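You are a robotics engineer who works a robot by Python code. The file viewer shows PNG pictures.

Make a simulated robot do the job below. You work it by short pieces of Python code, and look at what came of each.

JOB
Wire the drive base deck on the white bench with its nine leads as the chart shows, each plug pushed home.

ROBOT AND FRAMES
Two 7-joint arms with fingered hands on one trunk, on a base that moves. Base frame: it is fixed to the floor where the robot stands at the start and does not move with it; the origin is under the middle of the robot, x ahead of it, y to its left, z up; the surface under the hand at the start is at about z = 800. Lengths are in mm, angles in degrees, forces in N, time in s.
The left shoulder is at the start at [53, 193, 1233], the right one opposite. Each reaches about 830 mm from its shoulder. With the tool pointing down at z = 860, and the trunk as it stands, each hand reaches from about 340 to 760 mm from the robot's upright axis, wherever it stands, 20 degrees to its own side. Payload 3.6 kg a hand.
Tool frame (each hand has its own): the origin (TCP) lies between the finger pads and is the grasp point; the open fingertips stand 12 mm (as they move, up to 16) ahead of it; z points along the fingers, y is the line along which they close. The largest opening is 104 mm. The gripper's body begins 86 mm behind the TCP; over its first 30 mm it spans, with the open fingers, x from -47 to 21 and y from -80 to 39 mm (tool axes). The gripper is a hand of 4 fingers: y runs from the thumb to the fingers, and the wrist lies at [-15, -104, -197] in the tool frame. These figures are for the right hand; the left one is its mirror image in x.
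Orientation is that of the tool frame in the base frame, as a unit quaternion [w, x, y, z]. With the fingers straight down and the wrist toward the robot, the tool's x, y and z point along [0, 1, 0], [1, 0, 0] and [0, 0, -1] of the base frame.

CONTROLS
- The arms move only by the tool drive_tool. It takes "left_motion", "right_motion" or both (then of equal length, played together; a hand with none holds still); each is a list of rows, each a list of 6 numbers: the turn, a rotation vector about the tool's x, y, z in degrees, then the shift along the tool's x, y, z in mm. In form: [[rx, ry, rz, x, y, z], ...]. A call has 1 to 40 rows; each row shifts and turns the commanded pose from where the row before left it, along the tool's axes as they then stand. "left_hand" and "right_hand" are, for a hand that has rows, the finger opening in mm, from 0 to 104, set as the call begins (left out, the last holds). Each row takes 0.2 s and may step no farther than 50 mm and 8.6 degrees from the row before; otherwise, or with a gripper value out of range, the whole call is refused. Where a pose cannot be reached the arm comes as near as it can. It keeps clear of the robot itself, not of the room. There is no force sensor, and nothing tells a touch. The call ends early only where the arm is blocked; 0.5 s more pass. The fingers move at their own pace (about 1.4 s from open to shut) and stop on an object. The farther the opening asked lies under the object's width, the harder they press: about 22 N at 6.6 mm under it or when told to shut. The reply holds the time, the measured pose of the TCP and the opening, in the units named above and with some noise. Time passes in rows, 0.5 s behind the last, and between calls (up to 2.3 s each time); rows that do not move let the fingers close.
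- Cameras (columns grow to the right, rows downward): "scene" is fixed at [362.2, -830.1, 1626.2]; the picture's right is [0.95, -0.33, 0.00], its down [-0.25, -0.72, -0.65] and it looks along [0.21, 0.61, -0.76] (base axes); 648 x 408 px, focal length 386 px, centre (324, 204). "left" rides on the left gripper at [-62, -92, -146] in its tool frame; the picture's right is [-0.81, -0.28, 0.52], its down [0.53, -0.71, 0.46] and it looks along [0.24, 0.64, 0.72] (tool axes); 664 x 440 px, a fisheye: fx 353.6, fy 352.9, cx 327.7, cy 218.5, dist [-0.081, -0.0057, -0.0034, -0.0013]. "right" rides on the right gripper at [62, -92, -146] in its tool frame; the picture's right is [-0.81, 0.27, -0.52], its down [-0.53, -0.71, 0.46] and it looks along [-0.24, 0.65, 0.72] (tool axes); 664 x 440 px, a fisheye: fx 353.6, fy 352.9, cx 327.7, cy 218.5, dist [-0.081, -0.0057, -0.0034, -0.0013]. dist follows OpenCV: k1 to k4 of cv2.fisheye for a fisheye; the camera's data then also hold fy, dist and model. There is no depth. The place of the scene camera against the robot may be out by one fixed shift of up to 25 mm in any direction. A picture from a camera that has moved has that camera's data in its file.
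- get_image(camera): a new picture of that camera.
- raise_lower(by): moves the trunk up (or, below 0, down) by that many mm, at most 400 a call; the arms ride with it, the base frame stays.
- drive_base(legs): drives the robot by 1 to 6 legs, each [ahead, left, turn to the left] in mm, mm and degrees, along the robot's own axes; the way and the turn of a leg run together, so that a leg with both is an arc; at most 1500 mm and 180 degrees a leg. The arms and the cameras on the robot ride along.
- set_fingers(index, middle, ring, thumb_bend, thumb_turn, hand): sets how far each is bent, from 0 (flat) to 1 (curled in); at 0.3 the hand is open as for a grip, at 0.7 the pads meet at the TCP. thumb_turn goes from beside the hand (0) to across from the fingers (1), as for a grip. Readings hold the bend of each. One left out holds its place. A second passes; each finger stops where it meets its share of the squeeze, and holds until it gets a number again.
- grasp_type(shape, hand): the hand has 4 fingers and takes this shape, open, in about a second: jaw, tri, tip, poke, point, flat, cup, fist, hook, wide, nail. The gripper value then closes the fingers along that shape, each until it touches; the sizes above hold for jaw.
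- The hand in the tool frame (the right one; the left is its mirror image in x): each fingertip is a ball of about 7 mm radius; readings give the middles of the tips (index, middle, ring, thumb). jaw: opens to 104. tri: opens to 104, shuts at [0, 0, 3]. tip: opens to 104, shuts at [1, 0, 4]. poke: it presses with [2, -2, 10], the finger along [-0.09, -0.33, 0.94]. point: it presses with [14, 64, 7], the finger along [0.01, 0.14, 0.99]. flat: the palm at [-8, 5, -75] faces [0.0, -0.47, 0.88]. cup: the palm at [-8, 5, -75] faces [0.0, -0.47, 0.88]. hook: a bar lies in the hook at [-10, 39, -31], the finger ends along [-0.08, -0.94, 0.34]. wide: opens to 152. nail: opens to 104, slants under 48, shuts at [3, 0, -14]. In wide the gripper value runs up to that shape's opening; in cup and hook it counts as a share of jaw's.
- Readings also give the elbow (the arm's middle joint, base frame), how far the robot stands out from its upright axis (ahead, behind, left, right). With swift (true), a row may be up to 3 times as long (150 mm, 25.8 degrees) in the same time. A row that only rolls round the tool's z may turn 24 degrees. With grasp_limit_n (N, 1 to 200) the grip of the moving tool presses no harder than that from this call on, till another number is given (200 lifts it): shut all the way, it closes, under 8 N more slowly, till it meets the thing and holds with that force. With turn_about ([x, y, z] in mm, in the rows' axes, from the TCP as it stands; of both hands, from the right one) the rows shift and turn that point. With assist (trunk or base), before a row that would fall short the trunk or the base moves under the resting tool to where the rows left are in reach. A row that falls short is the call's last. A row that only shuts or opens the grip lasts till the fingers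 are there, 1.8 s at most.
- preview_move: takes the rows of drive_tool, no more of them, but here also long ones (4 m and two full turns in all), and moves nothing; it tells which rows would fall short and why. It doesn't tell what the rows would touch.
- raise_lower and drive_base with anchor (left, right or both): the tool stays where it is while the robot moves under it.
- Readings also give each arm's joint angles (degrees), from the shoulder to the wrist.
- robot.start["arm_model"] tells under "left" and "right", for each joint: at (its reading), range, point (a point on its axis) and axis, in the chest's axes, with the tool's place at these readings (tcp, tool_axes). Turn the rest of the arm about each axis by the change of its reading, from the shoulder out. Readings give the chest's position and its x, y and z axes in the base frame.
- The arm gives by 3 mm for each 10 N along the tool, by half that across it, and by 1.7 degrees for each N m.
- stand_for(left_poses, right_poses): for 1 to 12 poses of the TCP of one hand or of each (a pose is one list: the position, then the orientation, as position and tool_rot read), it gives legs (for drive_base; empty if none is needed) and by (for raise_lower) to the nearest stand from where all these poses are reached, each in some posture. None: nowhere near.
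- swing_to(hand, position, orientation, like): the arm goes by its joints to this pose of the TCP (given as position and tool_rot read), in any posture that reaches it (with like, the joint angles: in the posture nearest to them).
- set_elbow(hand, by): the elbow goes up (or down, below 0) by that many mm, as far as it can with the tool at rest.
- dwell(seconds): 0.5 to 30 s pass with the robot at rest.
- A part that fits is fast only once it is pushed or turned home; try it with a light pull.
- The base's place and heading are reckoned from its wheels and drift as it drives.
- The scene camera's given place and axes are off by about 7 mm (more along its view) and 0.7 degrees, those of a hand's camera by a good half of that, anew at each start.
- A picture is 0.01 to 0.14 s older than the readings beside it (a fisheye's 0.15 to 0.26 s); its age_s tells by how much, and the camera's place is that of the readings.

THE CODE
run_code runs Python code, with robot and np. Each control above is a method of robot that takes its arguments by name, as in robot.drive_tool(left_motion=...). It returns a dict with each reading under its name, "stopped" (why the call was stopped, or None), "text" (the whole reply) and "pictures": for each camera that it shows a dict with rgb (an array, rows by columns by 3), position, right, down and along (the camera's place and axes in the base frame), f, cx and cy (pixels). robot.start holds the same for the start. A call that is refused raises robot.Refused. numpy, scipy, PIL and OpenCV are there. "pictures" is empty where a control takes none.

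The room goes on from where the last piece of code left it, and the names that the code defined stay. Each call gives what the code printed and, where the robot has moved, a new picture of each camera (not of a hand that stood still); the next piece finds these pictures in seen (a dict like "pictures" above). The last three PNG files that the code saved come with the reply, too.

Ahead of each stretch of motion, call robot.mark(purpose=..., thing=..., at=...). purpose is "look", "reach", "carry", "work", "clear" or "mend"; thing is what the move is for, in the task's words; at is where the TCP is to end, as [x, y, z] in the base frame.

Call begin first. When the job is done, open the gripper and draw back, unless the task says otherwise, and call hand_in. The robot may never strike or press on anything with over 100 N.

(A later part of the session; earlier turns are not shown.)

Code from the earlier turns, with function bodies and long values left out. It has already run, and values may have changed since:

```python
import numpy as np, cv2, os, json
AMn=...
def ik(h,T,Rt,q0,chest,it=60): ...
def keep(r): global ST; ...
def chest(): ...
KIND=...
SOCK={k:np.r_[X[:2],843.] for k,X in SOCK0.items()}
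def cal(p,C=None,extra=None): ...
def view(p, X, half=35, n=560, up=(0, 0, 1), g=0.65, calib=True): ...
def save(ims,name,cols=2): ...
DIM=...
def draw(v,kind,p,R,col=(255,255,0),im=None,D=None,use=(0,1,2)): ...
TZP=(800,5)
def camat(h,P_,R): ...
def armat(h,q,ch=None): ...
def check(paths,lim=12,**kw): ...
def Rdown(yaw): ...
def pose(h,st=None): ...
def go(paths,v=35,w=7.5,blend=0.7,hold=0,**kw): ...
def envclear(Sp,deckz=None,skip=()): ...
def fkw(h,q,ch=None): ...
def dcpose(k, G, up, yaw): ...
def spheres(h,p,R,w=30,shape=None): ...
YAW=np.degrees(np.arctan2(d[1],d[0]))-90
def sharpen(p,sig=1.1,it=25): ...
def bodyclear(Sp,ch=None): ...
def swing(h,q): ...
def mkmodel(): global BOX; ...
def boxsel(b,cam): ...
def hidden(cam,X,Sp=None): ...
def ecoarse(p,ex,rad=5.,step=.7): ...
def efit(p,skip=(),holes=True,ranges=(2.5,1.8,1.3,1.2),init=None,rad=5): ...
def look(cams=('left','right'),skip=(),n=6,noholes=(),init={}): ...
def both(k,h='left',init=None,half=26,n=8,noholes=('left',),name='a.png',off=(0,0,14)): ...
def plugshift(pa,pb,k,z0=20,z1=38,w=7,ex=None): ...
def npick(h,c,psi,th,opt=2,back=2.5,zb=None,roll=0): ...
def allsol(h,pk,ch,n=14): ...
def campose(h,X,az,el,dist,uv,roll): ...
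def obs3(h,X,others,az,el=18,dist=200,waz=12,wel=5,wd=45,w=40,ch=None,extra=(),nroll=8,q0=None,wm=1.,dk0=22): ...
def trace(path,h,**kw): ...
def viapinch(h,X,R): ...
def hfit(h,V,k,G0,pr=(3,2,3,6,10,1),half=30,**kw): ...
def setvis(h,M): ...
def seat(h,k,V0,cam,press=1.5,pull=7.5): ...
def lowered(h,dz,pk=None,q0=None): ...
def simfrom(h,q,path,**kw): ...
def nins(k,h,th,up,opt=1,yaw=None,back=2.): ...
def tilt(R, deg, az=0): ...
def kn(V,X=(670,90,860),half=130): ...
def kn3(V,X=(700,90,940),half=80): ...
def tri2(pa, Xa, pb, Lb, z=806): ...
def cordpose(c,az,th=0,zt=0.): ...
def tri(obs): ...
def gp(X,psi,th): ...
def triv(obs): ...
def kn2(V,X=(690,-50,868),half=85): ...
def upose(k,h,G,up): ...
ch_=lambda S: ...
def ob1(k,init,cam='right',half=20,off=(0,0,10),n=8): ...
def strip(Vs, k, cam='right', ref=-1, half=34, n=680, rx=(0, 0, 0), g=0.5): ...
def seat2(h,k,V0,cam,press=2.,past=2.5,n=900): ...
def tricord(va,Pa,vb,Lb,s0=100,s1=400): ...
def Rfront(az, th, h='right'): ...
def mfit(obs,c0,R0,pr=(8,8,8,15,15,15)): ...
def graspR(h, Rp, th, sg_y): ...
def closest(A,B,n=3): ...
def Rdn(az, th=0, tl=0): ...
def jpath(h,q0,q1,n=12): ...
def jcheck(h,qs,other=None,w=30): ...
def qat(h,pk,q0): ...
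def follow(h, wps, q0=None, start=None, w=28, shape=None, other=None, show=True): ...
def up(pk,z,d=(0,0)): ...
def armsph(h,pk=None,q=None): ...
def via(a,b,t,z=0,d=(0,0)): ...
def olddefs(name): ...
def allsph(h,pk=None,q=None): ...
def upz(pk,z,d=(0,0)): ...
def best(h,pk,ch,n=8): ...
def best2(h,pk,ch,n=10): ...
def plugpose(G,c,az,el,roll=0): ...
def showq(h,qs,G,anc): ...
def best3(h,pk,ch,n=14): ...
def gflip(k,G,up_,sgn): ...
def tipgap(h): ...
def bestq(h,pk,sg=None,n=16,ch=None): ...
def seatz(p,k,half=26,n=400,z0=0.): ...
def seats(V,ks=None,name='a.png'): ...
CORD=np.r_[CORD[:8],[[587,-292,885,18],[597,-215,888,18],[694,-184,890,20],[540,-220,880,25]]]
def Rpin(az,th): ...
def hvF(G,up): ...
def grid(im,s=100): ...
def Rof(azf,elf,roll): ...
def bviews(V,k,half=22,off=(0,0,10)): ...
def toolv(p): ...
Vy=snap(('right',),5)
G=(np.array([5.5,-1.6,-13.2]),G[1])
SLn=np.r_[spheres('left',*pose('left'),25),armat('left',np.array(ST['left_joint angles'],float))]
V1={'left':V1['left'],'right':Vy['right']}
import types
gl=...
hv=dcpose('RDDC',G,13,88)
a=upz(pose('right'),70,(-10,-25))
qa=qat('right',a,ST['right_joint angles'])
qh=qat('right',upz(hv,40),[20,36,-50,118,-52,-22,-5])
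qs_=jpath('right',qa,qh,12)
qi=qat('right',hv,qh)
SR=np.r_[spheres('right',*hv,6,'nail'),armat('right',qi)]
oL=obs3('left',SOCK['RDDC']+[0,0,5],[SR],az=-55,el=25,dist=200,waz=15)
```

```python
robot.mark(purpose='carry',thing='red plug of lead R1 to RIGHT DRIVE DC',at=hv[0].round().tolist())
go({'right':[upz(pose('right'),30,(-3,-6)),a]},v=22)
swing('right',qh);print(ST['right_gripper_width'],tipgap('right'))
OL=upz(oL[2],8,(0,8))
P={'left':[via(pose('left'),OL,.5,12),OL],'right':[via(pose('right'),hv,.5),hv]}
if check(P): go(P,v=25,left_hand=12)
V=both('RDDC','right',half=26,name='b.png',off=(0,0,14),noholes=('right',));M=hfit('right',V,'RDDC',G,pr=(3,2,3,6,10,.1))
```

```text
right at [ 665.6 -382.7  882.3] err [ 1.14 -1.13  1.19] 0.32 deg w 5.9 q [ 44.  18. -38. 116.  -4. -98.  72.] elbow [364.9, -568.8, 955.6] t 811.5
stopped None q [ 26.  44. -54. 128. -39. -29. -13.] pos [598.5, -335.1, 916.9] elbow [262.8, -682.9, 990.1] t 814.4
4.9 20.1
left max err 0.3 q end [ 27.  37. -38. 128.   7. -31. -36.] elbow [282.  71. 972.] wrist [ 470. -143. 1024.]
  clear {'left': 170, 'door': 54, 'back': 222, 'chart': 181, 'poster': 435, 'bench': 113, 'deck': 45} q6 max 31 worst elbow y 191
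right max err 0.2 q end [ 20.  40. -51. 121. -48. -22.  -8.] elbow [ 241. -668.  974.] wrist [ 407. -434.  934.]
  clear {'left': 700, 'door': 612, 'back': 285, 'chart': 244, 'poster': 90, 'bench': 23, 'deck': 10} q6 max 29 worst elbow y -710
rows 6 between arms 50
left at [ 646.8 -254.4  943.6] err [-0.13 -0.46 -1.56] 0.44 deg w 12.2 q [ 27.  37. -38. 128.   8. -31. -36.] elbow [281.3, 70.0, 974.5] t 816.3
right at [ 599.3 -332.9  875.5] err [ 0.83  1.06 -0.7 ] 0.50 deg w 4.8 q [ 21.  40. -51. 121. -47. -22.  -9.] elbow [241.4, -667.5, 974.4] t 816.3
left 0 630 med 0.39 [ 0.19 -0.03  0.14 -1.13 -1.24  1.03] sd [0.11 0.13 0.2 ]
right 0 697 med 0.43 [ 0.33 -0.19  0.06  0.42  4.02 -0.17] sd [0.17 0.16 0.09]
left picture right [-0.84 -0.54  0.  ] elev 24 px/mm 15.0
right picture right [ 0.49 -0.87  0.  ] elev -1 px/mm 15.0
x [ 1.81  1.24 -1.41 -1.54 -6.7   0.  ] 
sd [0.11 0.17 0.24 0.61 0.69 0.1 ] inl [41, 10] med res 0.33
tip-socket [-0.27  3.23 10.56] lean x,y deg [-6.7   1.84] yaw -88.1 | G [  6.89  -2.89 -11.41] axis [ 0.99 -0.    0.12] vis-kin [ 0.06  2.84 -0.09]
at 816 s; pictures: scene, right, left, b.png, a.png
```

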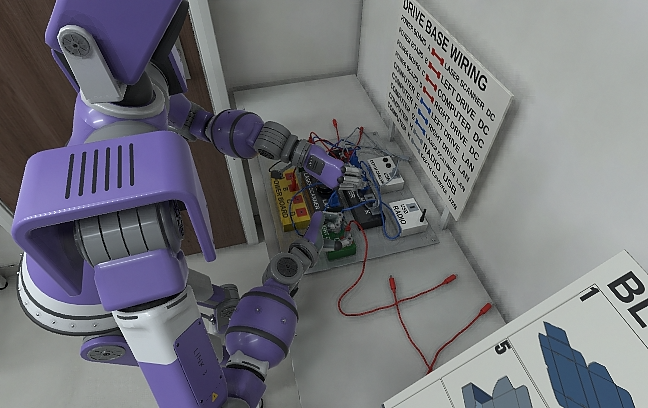

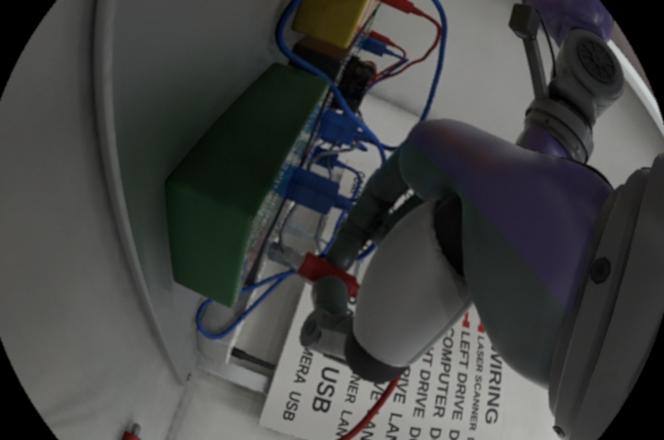

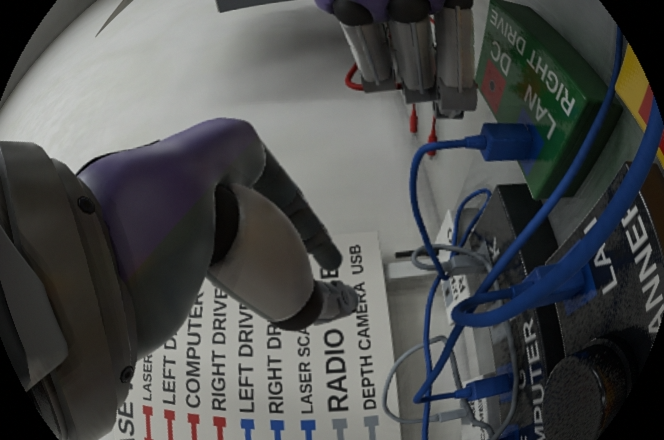

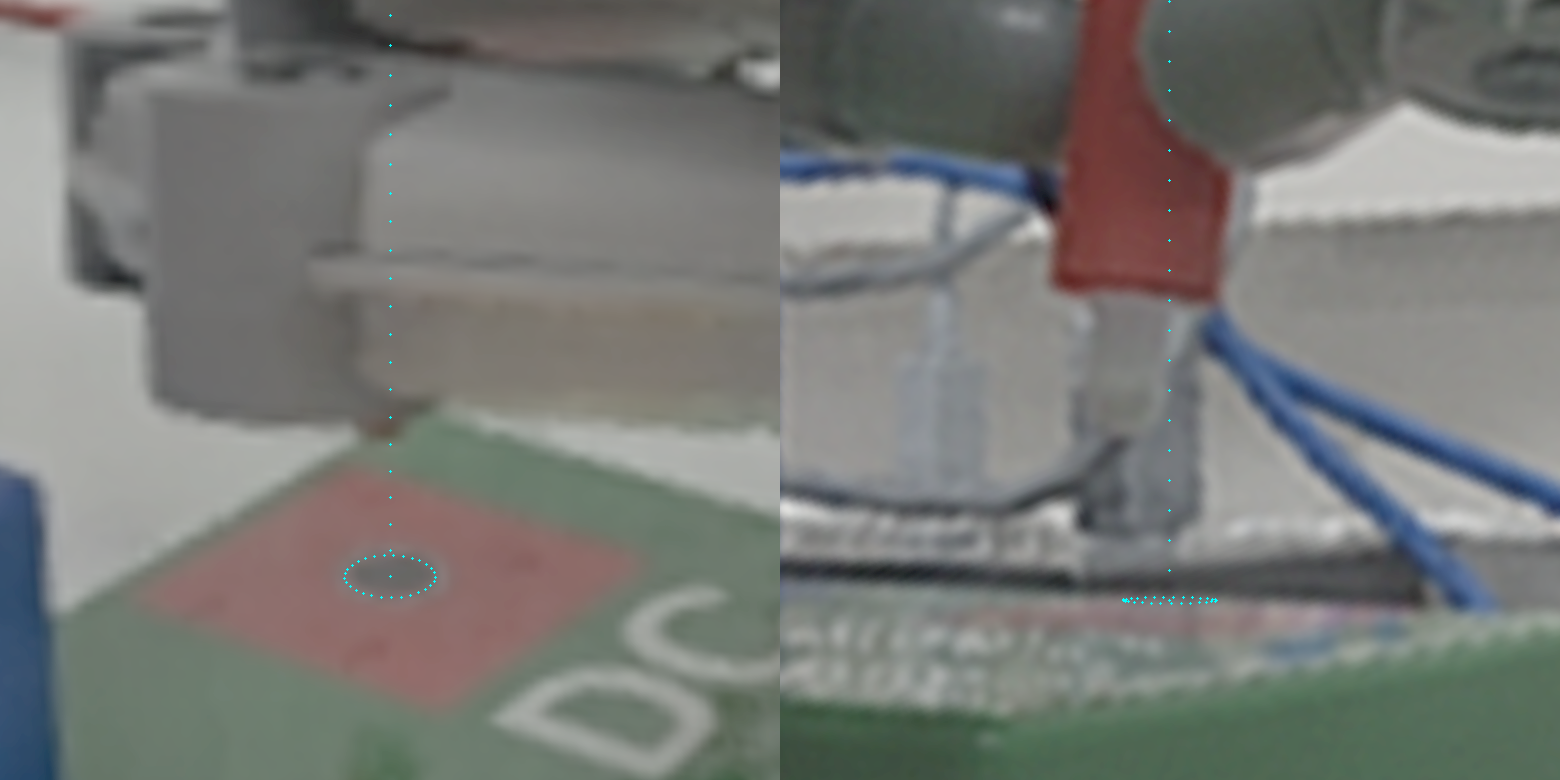

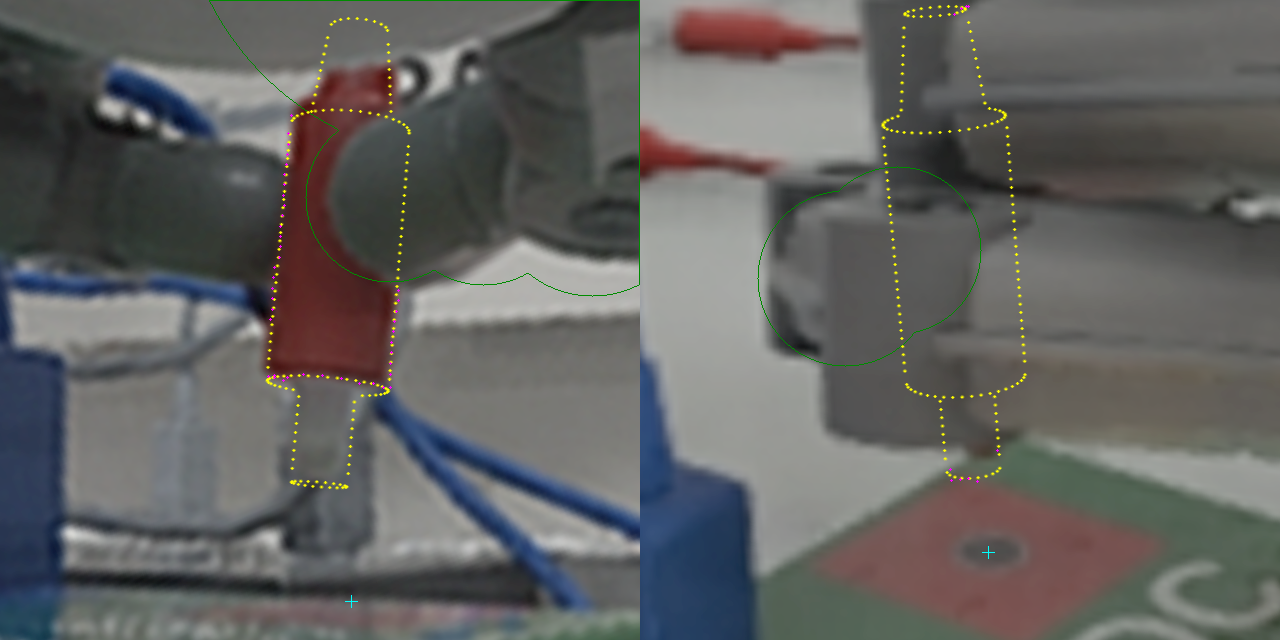

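```python
SR=np.r_[spheres('right',*pose('right'),6,'nail'),armat('right',np.array(ST['right_joint angles'],float))]
oL=obs3('left',SOCK['RDDC']+[0,0,5],[SR,CORD],az=-122,el=22,dist=190,waz=8,q0=[50,57,-74,129,125,43,-123],wm=.3)
jcheck('left',jpath('left',ST['left_joint angles'],oL[1],12))
follow('left',[via(pose('left'),oL[2],.5,25),oL[2]],w=12,other=SR)
```

```text
J 2.7 az/el/d -118 27 239 uv [568. 161.] tcp [ 730. -324.  933.] cam [ 686. -147.  951.] q [  78.   21.  -63.   52.  141.  -69. -119.] elbow [ 490.  -13. 1071.] env 41 deck 34 other 33 body 217 turn 68
J 2.7 az/el/d -119 26 240 uv [465. 271.] tcp [ 629. -319.  933.] cam [ 690. -147.  951.] q [  76.   18.  -58.   56.  127.  -97. -132.] elbow [ 491.  -31. 1064.] env 42 deck 31 other 32 body 210 turn 99
J 3.2 az/el/d -112 26 226 uv [498. 185.] tcp [ 662. -330.  937.] cam [ 661. -147.  942.] q [  68.   25.  -52.   72.  125.  -74. -131.] elbow [ 455.   11. 1038.] env 85 deck 30 other 33 body 222 turn 79
tcp [[647, -253, 943], [662, -263, 869], [664, -275, 820], [662, -289, 802], [668, -304, 817], [689, -318, 861], [730, -324, 933]]
{'left': 270, 'door': 127, 'back': 84, 'chart': 41, 'poster': 385, 'bench': -9, 'deck': -16} other 13
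n 11 err 0.2 margin 16 {'chart': 41, 'deck': 40} body 165 other 51 q [  77   21  -61   52  139  -69 -118] elbow [ 488.  -14. 1069.]
at 816 s; pictures: none, as the robot has not moved
```

```python
oL=obs3('left',SOCK['RDDC']+[0,0,5],[SR,CORD],az=-113,el=24,dist=205,waz=4,q0=[68,25,-52,72,125,-74,-131],wm=.6)
robot.mark(purpose='look',thing='RIGHT DRIVE DC port',at=oL[2][0].round().tolist())
P={'left':[via(pose('left'),oL[2],.5,22),oL[2]]}
if check(P): go(P,v=30,w=8.4)
V=both('RDDC','right',init={'right':V['right']},half=26,name='b.png',off=(0,0,14),noholes=('right',));M=hfit('right',V,'RDDC',M['G'],pr=(3,2,3,6,10,.1))
```

```text
J 0.6 az/el/d -113 26 230 uv [503. 191.] tcp [ 664. -329.  941.] cam [ 666. -145.  946.] q [  69.   25.  -52.   70.  126.  -76. -130.] elbow [ 461.    8. 1043.] env 77 deck 32 other 33 body 221 turn 2
J 0.7 az/el/d -113 26 232 uv [492. 170.] tcp [ 670. -326.  937.] cam [ 664. -143.  948.] q [  68.   26.  -52.   73.  124.  -72. -130.] elbow [ 456.   16. 1042.] env 85 deck 30 other 34 body 224 turn 2
J 0.5 az/el/d -113 26 227 uv [495. 166.] tcp [ 670. -330.  937.] cam [ 662. -147.  944.] q [  68.   26.  -52.   74.  124.  -71. -131.] elbow [ 454.   15. 1039.] env 87 deck 31 other 34 body 224 turn 3
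left max err 0.2 q end [ 117.   19. -145.   74.   37.   62.   -4.] elbow [ 535.  -16. 1230.] wrist [ 706. -127. 1025.]
  clear {'left': 218, 'door': 100, 'back': 130, 'chart': 88, 'poster': 387, 'bench': 114, 'deck': 39} q6 max 62 worst elbow y 138
rows 11 between arms 50
left at [ 669.7 -329.3  935.1] err [-0.08  0.45 -2.02] 0.49 deg w 12.2 q [ 111.   25. -132.   73.   22.   59.    4.] elbow [528.7, 6.6, 1207.9] t 819.4
left 0 451 med 0.31 [-0.03  0.07 -0.2  -2.88 -2.21  0.43] sd [0.15 0.13 0.16]
right 0 709 med 0.44 [ 0.36 -0.16  0.07  0.42  3.87 -0.64] sd [0.18 0.17 0.09]
left picture right [-0.92  0.4   0.  ] elev 24 px/mm 15.0
right picture right [ 0.5  -0.87  0.  ] elev -1 px/mm 15.0
x [-2.44  1.17  1.67  1.62  0.76 -0.  ] 
sd [0.09 0.09 0.07 0.49 0.26 0.1 ] inl [34, 66] med res 0.34
tip-socket [-1.37  1.32 13.04] lean x,y deg [-6.    0.24] yaw -87.9 | G [  4.67  -4.06 -13.36] axis [ 0.99 -0.03  0.13] vis-kin [ 0.09  2.75 -0.66]
at 819 s; pictures: scene, left, b.png, a.png
```

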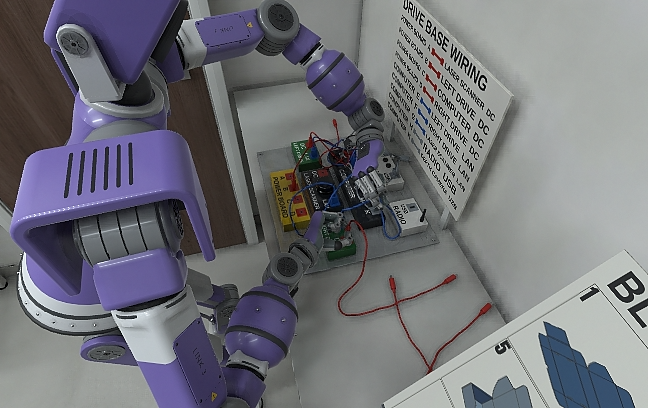

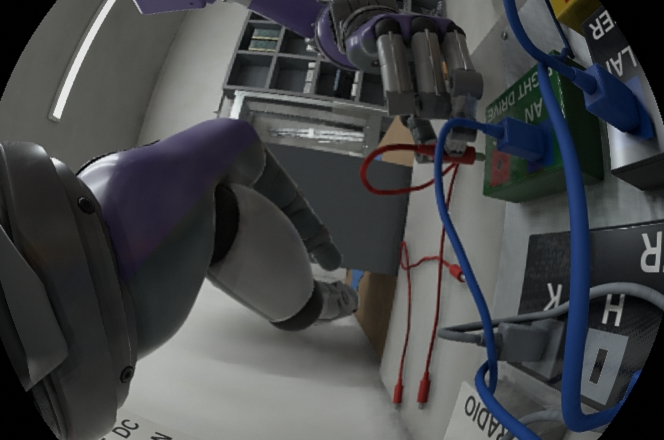

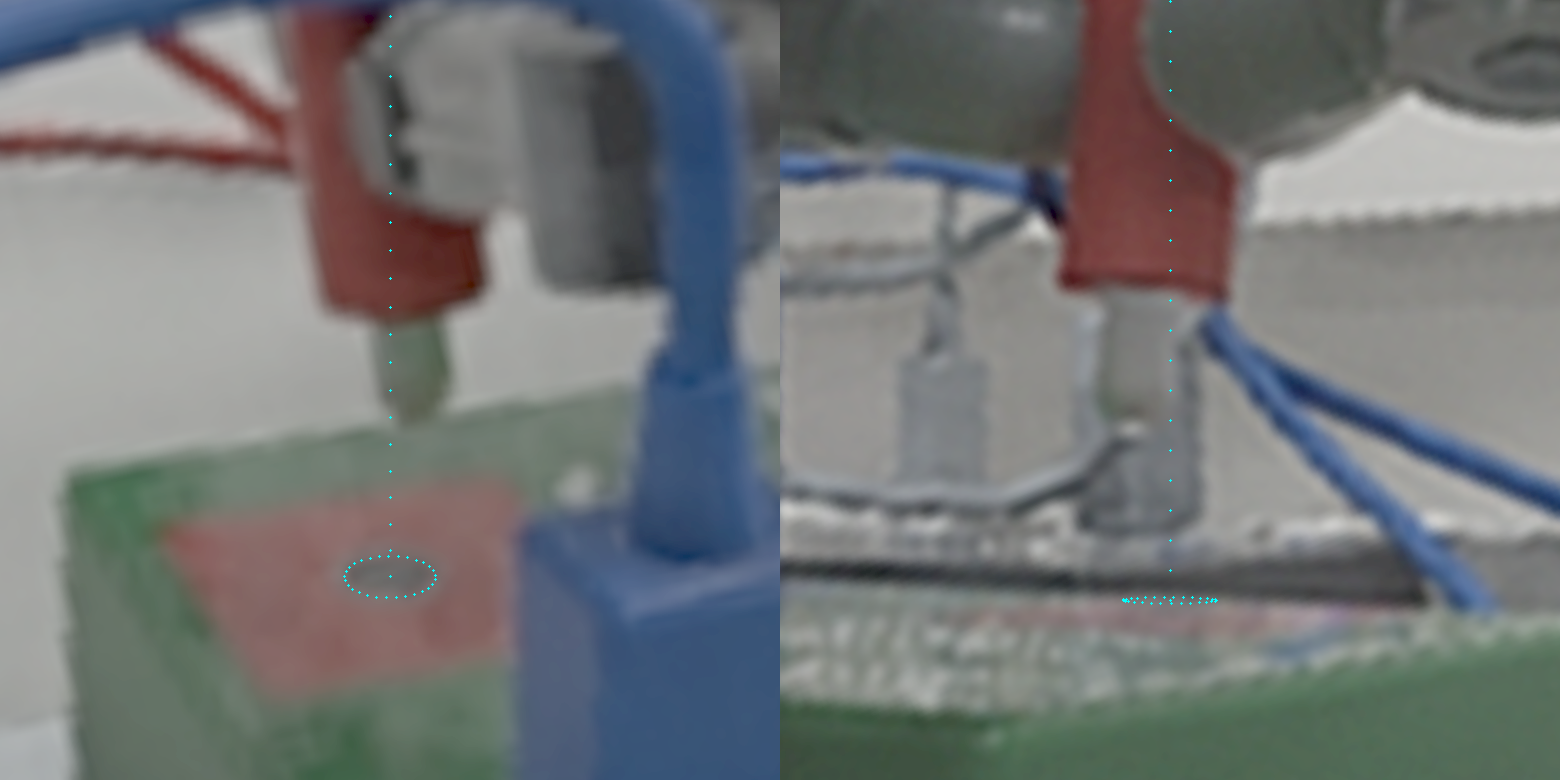

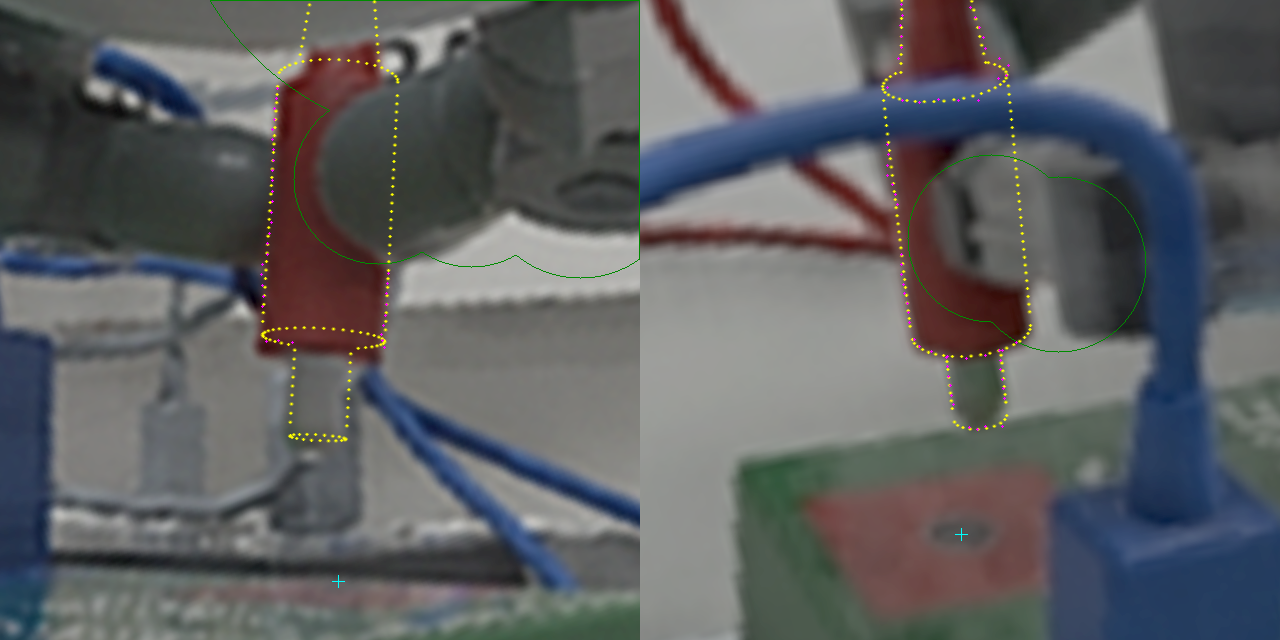

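```python
G=M['G'];P_,R_=pose('right');go({'right':[(P_+[1.4,-1.0,-9],R_)]},v=5)
V=both('RDDC','right',init=V,half=16,name='b.png',off=(0,0,7),noholes=('right',));M=hfit('right',V,'RDDC',G,pr=(3,2,3,6,10,.1))
```

```text
right at [ 599.  -334.5  867.2] err [-0.87  0.46 -0.  ] 0.50 deg w 4.6 q [ 19.  38. -50. 119. -49. -20.  -8.] elbow [236.5, -663.4, 970.4] t 820.5
left 0 438 med 0.33 [-0.06  0.12 -0.11 -2.38 -2.31  0.69] sd [0.15 0.13 0.17]
right 0 779 med 0.64 [ 0.17 -0.3   0.01  0.65  3.23  0.05] sd [0.18 0.18 0.09]
left picture right [-0.92  0.4   0.  ] elev 26 px/mm 24.4
right picture right [ 0.5  -0.86  0.  ] elev -2 px/mm 24.4
x [ 0.66 -0.54 -0.93 -0.19  0.2   0.  ] 
sd [0.09 0.1  0.07 0.45 0.31 0.1 ] inl [32, 78] med res 0.44
tip-socket [-0.66  0.04  4.14] lean x,y deg [-5.69  0.27] yaw -88.0 | G [  5.22  -3.54 -12.34] axis [ 0.99 -0.03  0.14] vis-kin [0.11 2.54 0.04]
at 821 s; pictures: scene, right, b.png, a.png
```

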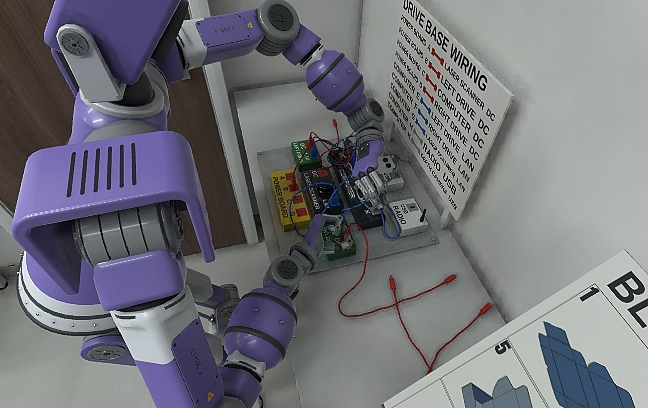

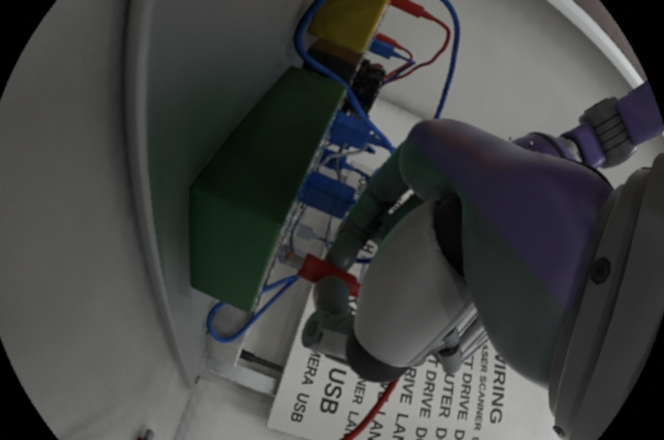

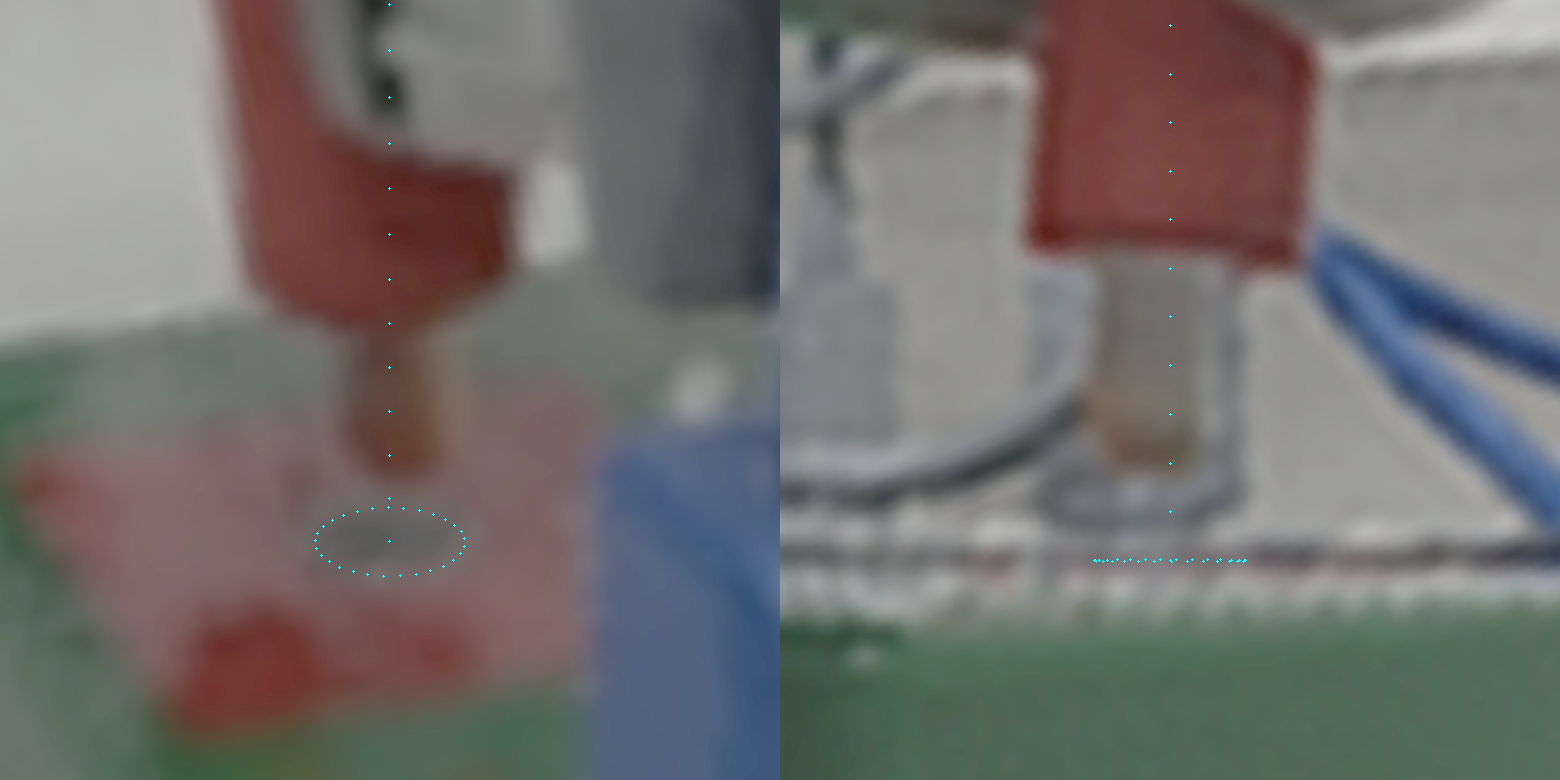

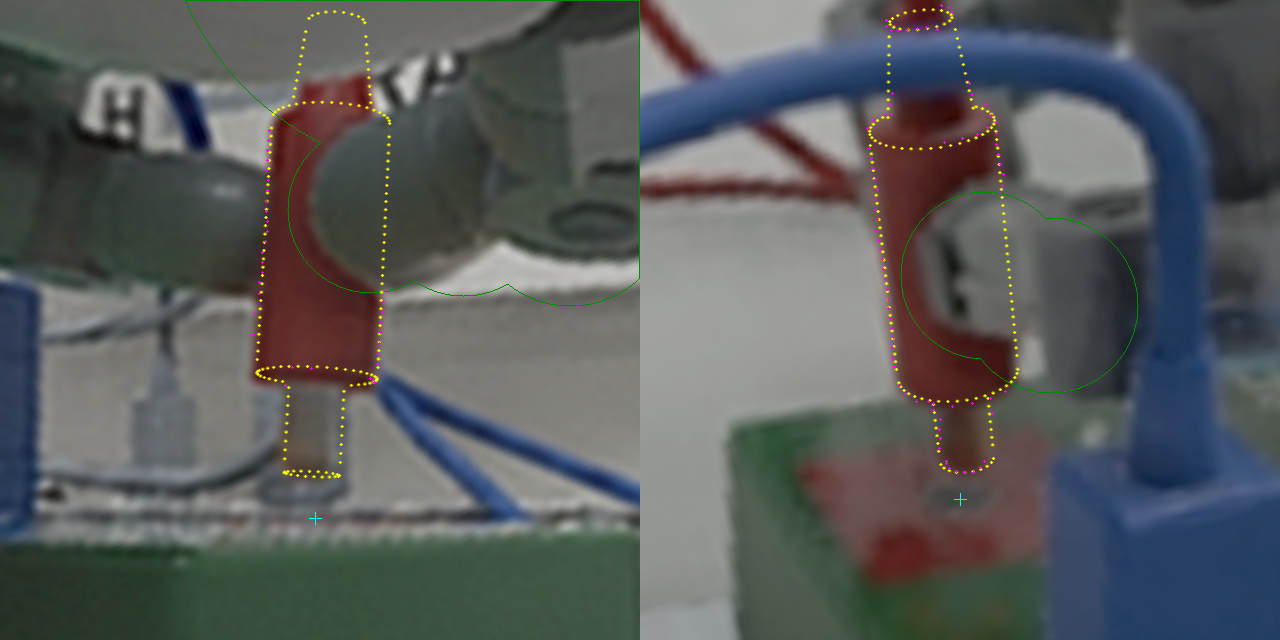

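```python
robot.mark(purpose='work',thing='push red plug home in RIGHT DRIVE DC',at=[598,-334,854])
G=M['G'];P_,R_=pose('right');go({'right':[(P_+[0.7,-0.2,-1],R_),(P_+[0.7,-0.2,-6.5],R_),(P_+[-0.8,-0.2,-9],R_)]},v=2,blend=.2)
V=both('RDDC','right',init=V,half=16,name='b.png',off=(0,0,7),noholes=('right',));M=hfit('right',V,'RDDC',G,pr=(3,2,3,6,10,.1));print(ST['right_fingertips'])
```

```text
right at [ 598.4 -334.9  857.6] err [-0.67  0.26 -0.6 ] 0.40 deg w 4.5 q [ 18.  37. -48. 117. -51. -18.  -6.] elbow [228.3, -659.3, 966.1] t 822.2
left 0 434 med 0.31 [-0.04  0.08 -0.08 -2.41 -2.44  0.79] sd [0.15 0.14 0.17]
right 0 360 med 0.45 [ 0.18 -0.41  0.12  0.46  2.67  0.26] sd [0.2  0.19 0.13]
left picture right [-0.92  0.4   0.  ] elev 26 px/mm 24.4
right picture right [ 0.51 -0.86  0.  ] elev -5 px/mm 24.4
x [0.22 0.12 0.07 1.42 3.57 0.  ] 
sd [0.08 0.09 0.07 0.49 0.3  0.1 ] inl [39, 78] med res 0.36
tip-socket [-0.14 -1.4  -4.3 ] lean x,y deg [-2.03 -1.09] yaw -87.8 | G [  5.45  -3.67 -12.39] axis [ 0.98 -0.05  0.2 ] vis-kin [-0.07  2.13  1.53]
[[4.5, 8.1, -13.9], [-9.5, -1.6, -58.8], [-24.7, -3.5, -64.2], [2.0, -12.1, -15.1]]
at 822 s; pictures: scene, right, b.png, a.png
```

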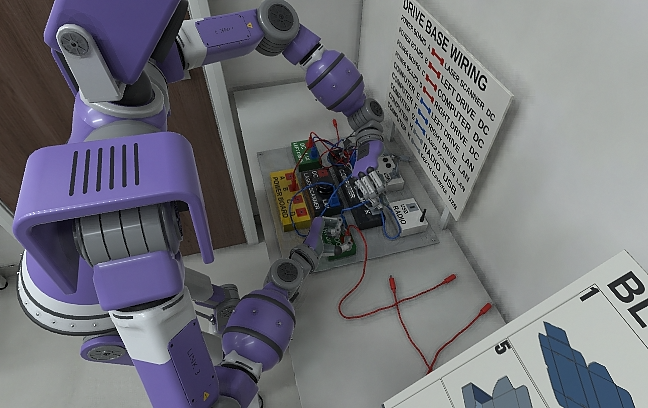

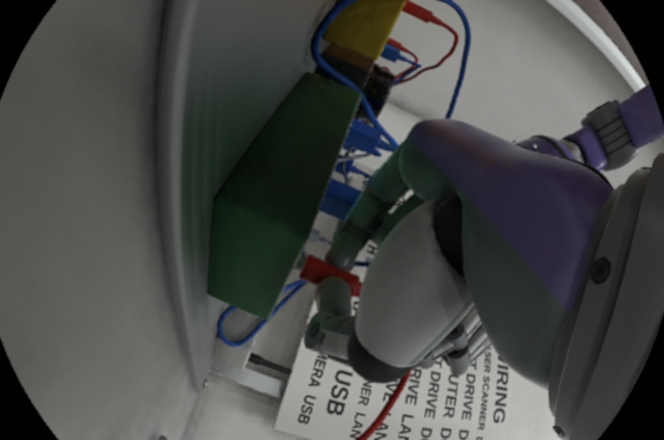

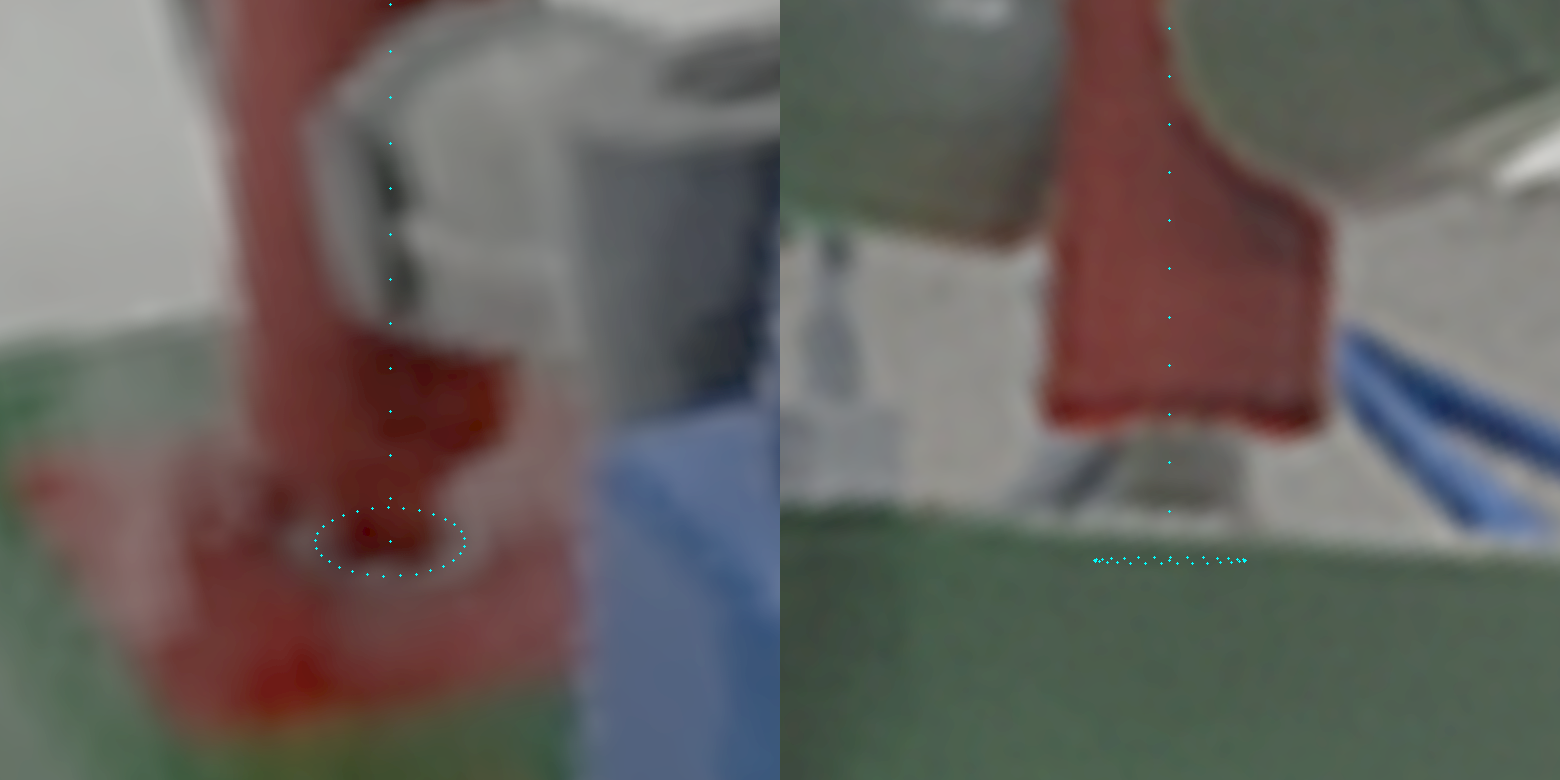

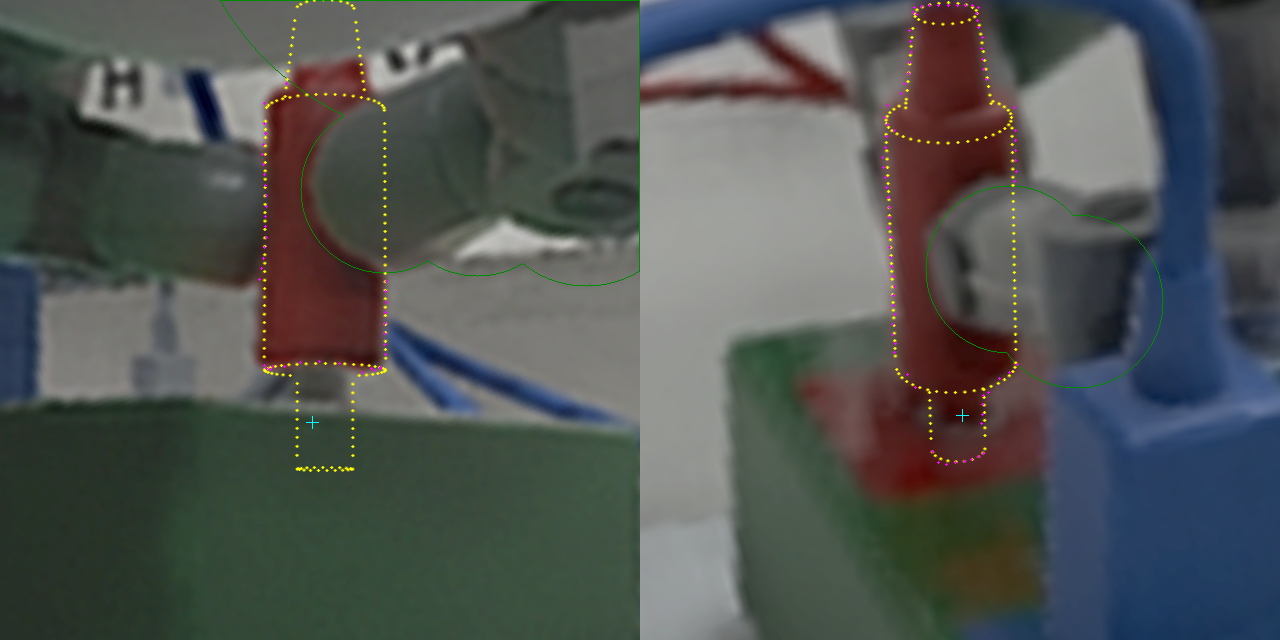

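```python
G=M['G'];V0=V;P_,R_=pose('right');go({'right':[(P_+[-0.5,0.3,-8.5],R_)]},v=2.5)
V=both('RDDC','right',init=V,half=20,name='b.png',off=(0,0,10),noholes=('right',));x,im=seatz(V['left'],'RDDC');print(x,ST['right_fingertips']);save([im],'a.png',1)
```

```text
right at [ 597.9 -333.9  851.2] err [-0.67  0.96  1.5 ] 0.38 deg w 4.4 q [ 16.  36. -47. 116. -53. -16.  -6.] elbow [227.5, -650.2, 965.8] t 823.5
left 0 425 med 0.30 [-0.07  0.07 -0.01 -2.59 -2.4   0.43] sd [0.15 0.14 0.17]
right 0 287 med 0.38 [ 0.2  -0.39 -0.    0.21  2.46  2.3 ] sd [0.24 0.21 0.14]
left picture right [-0.92  0.4   0.  ] elev 25 px/mm 19.5
right picture right [ 0.5  -0.87  0.  ] elev -7 px/mm 19.5
[ 0.9  -0.37  1.93] [[4.5, 8.1, -13.9], [-9.5, -1.6, -58.8], [-24.7, -3.5, -64.2], [0.8, -11.4, -14.5]]
at 824 s; pictures: scene, right, b.png, a.png
```

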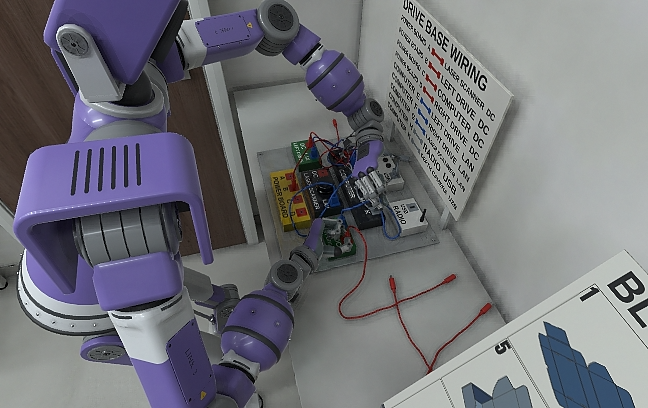

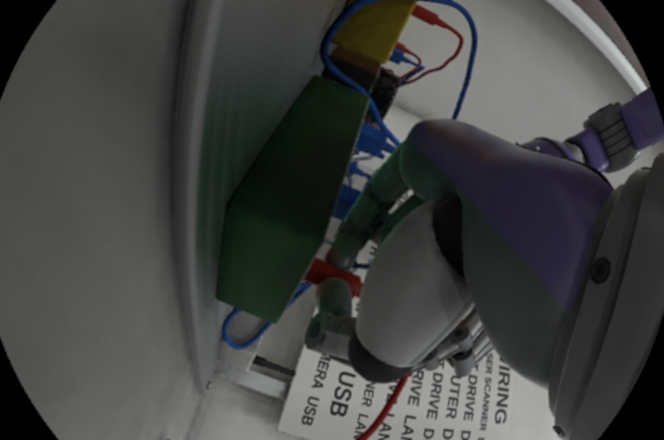

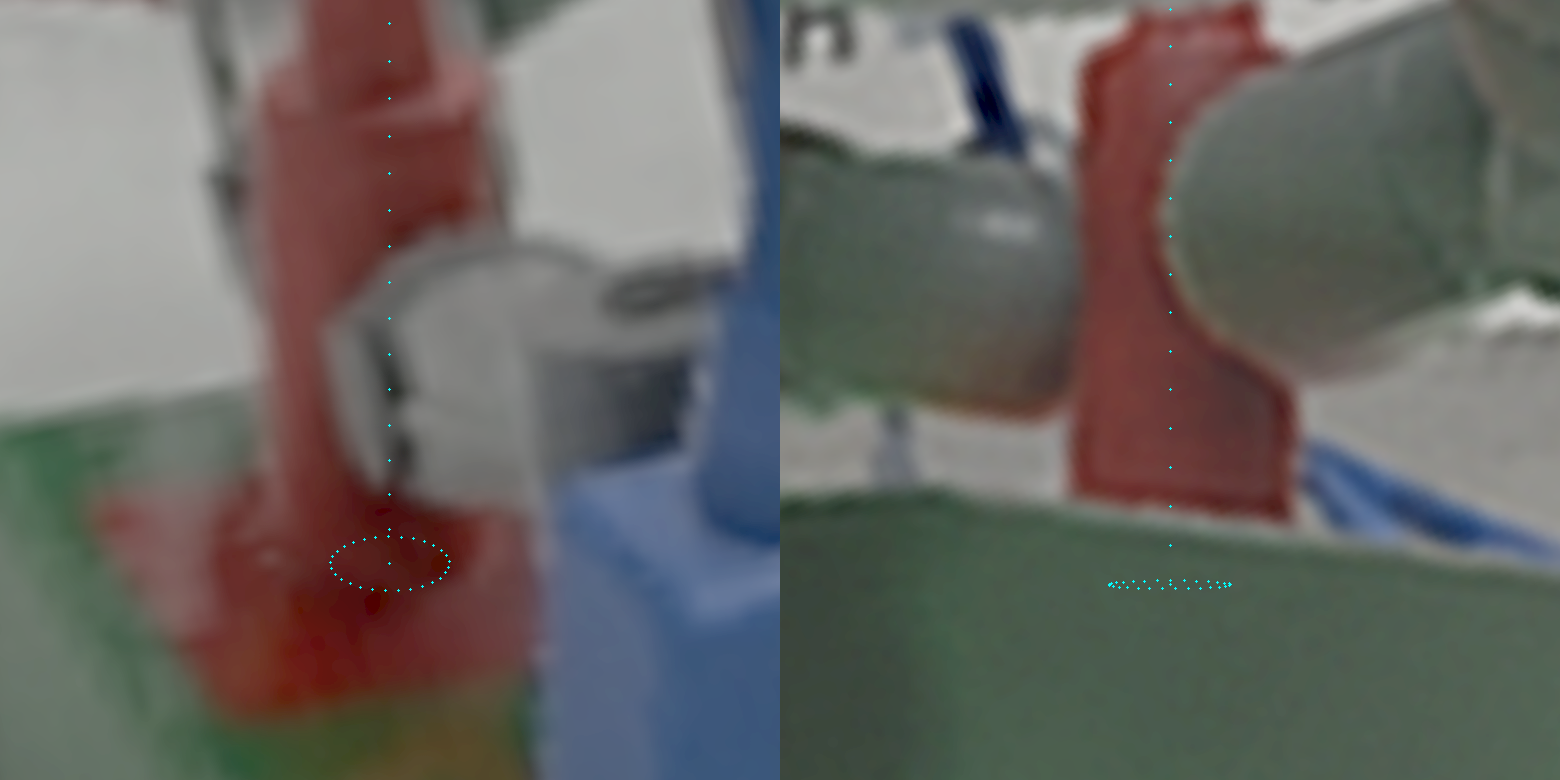

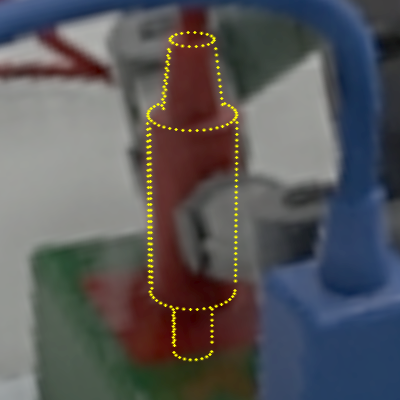

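```python
def seatchk(h,k,V,cam,press=3.5,past=3.5,d=(0,0)):
    P_,R_=pose(h);go({h:[(P_+[d[0],d[1],-press],R_)]},v=1.8);Va=look((cam,),skip=(k,),n=8,init={cam:V[cam]['pnp']});xa,ia=seatz(Va[cam],k);print('pressed',xa,ST[h+'_fingertips'])
    P_,R_=pose(h);zm=ST[h+'_position'][2];go({h:[(np.r_[P_[:2],zm+past],R_)]},v=3.5,hold=1);Vb=look((cam,),skip=(k,),n=8,init={cam:V[cam]['pnp']});xb,ib=seatz(Vb[cam],k);print('pulled',xb,ST[h+'_fingertips'])
    ims=[]
    for W in (V,Va,Vb):
        p=sharpen(W[cam],1.,12) if cam=='right' else W[cam];v=view(cal(p,extra=p['pnp']),SOCK[k]+[0,0,15],24,640,calib=False,g=.5);ims.append(draw(v,KIND[k],SOCK[k]+[0,0,DIM[KIND[k]]['L']/2+1],Rdown(YAW),use=(0,)))
    save(ims,'a.png',3);return Va,Vb
Va,Vb=seatchk('right','RDDC',V,'left',d=(-0.5,0))
```

```text
right at [ 597.9 -333.7  850.3] err [-0.17  1.16  4.1 ] 0.44 deg w 4.1 q [ 16.  35. -46. 115. -54. -15.  -6.] elbow [222.0, -650.5, 963.8] t 824.6
left 0 417 med 0.30 [-0.04  0.07 -0.08 -2.5  -2.41  0.82] sd [0.15 0.14 0.17]
pressed [ 0.29 -0.08  0.52] [[4.3, 7.6, -13.2], [-9.5, -1.6, -58.8], [-24.7, -3.5, -64.2], [-0.5, -11.0, -15.1]]
right at [ 597.1 -334.1  852.8] err [-0.97  0.76 -1.  ] 0.46 deg w 3.5 q [ 17.  36. -47. 116. -53. -17.  -6.] elbow [227.2, -651.1, 967.2] t 826.3
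left 0 424 med 0.34 [-0.1   0.1  -0.07 -2.57 -2.49  0.63] sd [0.16 0.15 0.18]
pulled [ 0.35 -0.14  0.81] [[4.3, 7.6, -13.2], [-9.5, -1.6, -58.8], [-24.7, -3.8, -65.7], [3.1, -11.6, -14.7]]
at 826 s; pictures: scene, a.png
```

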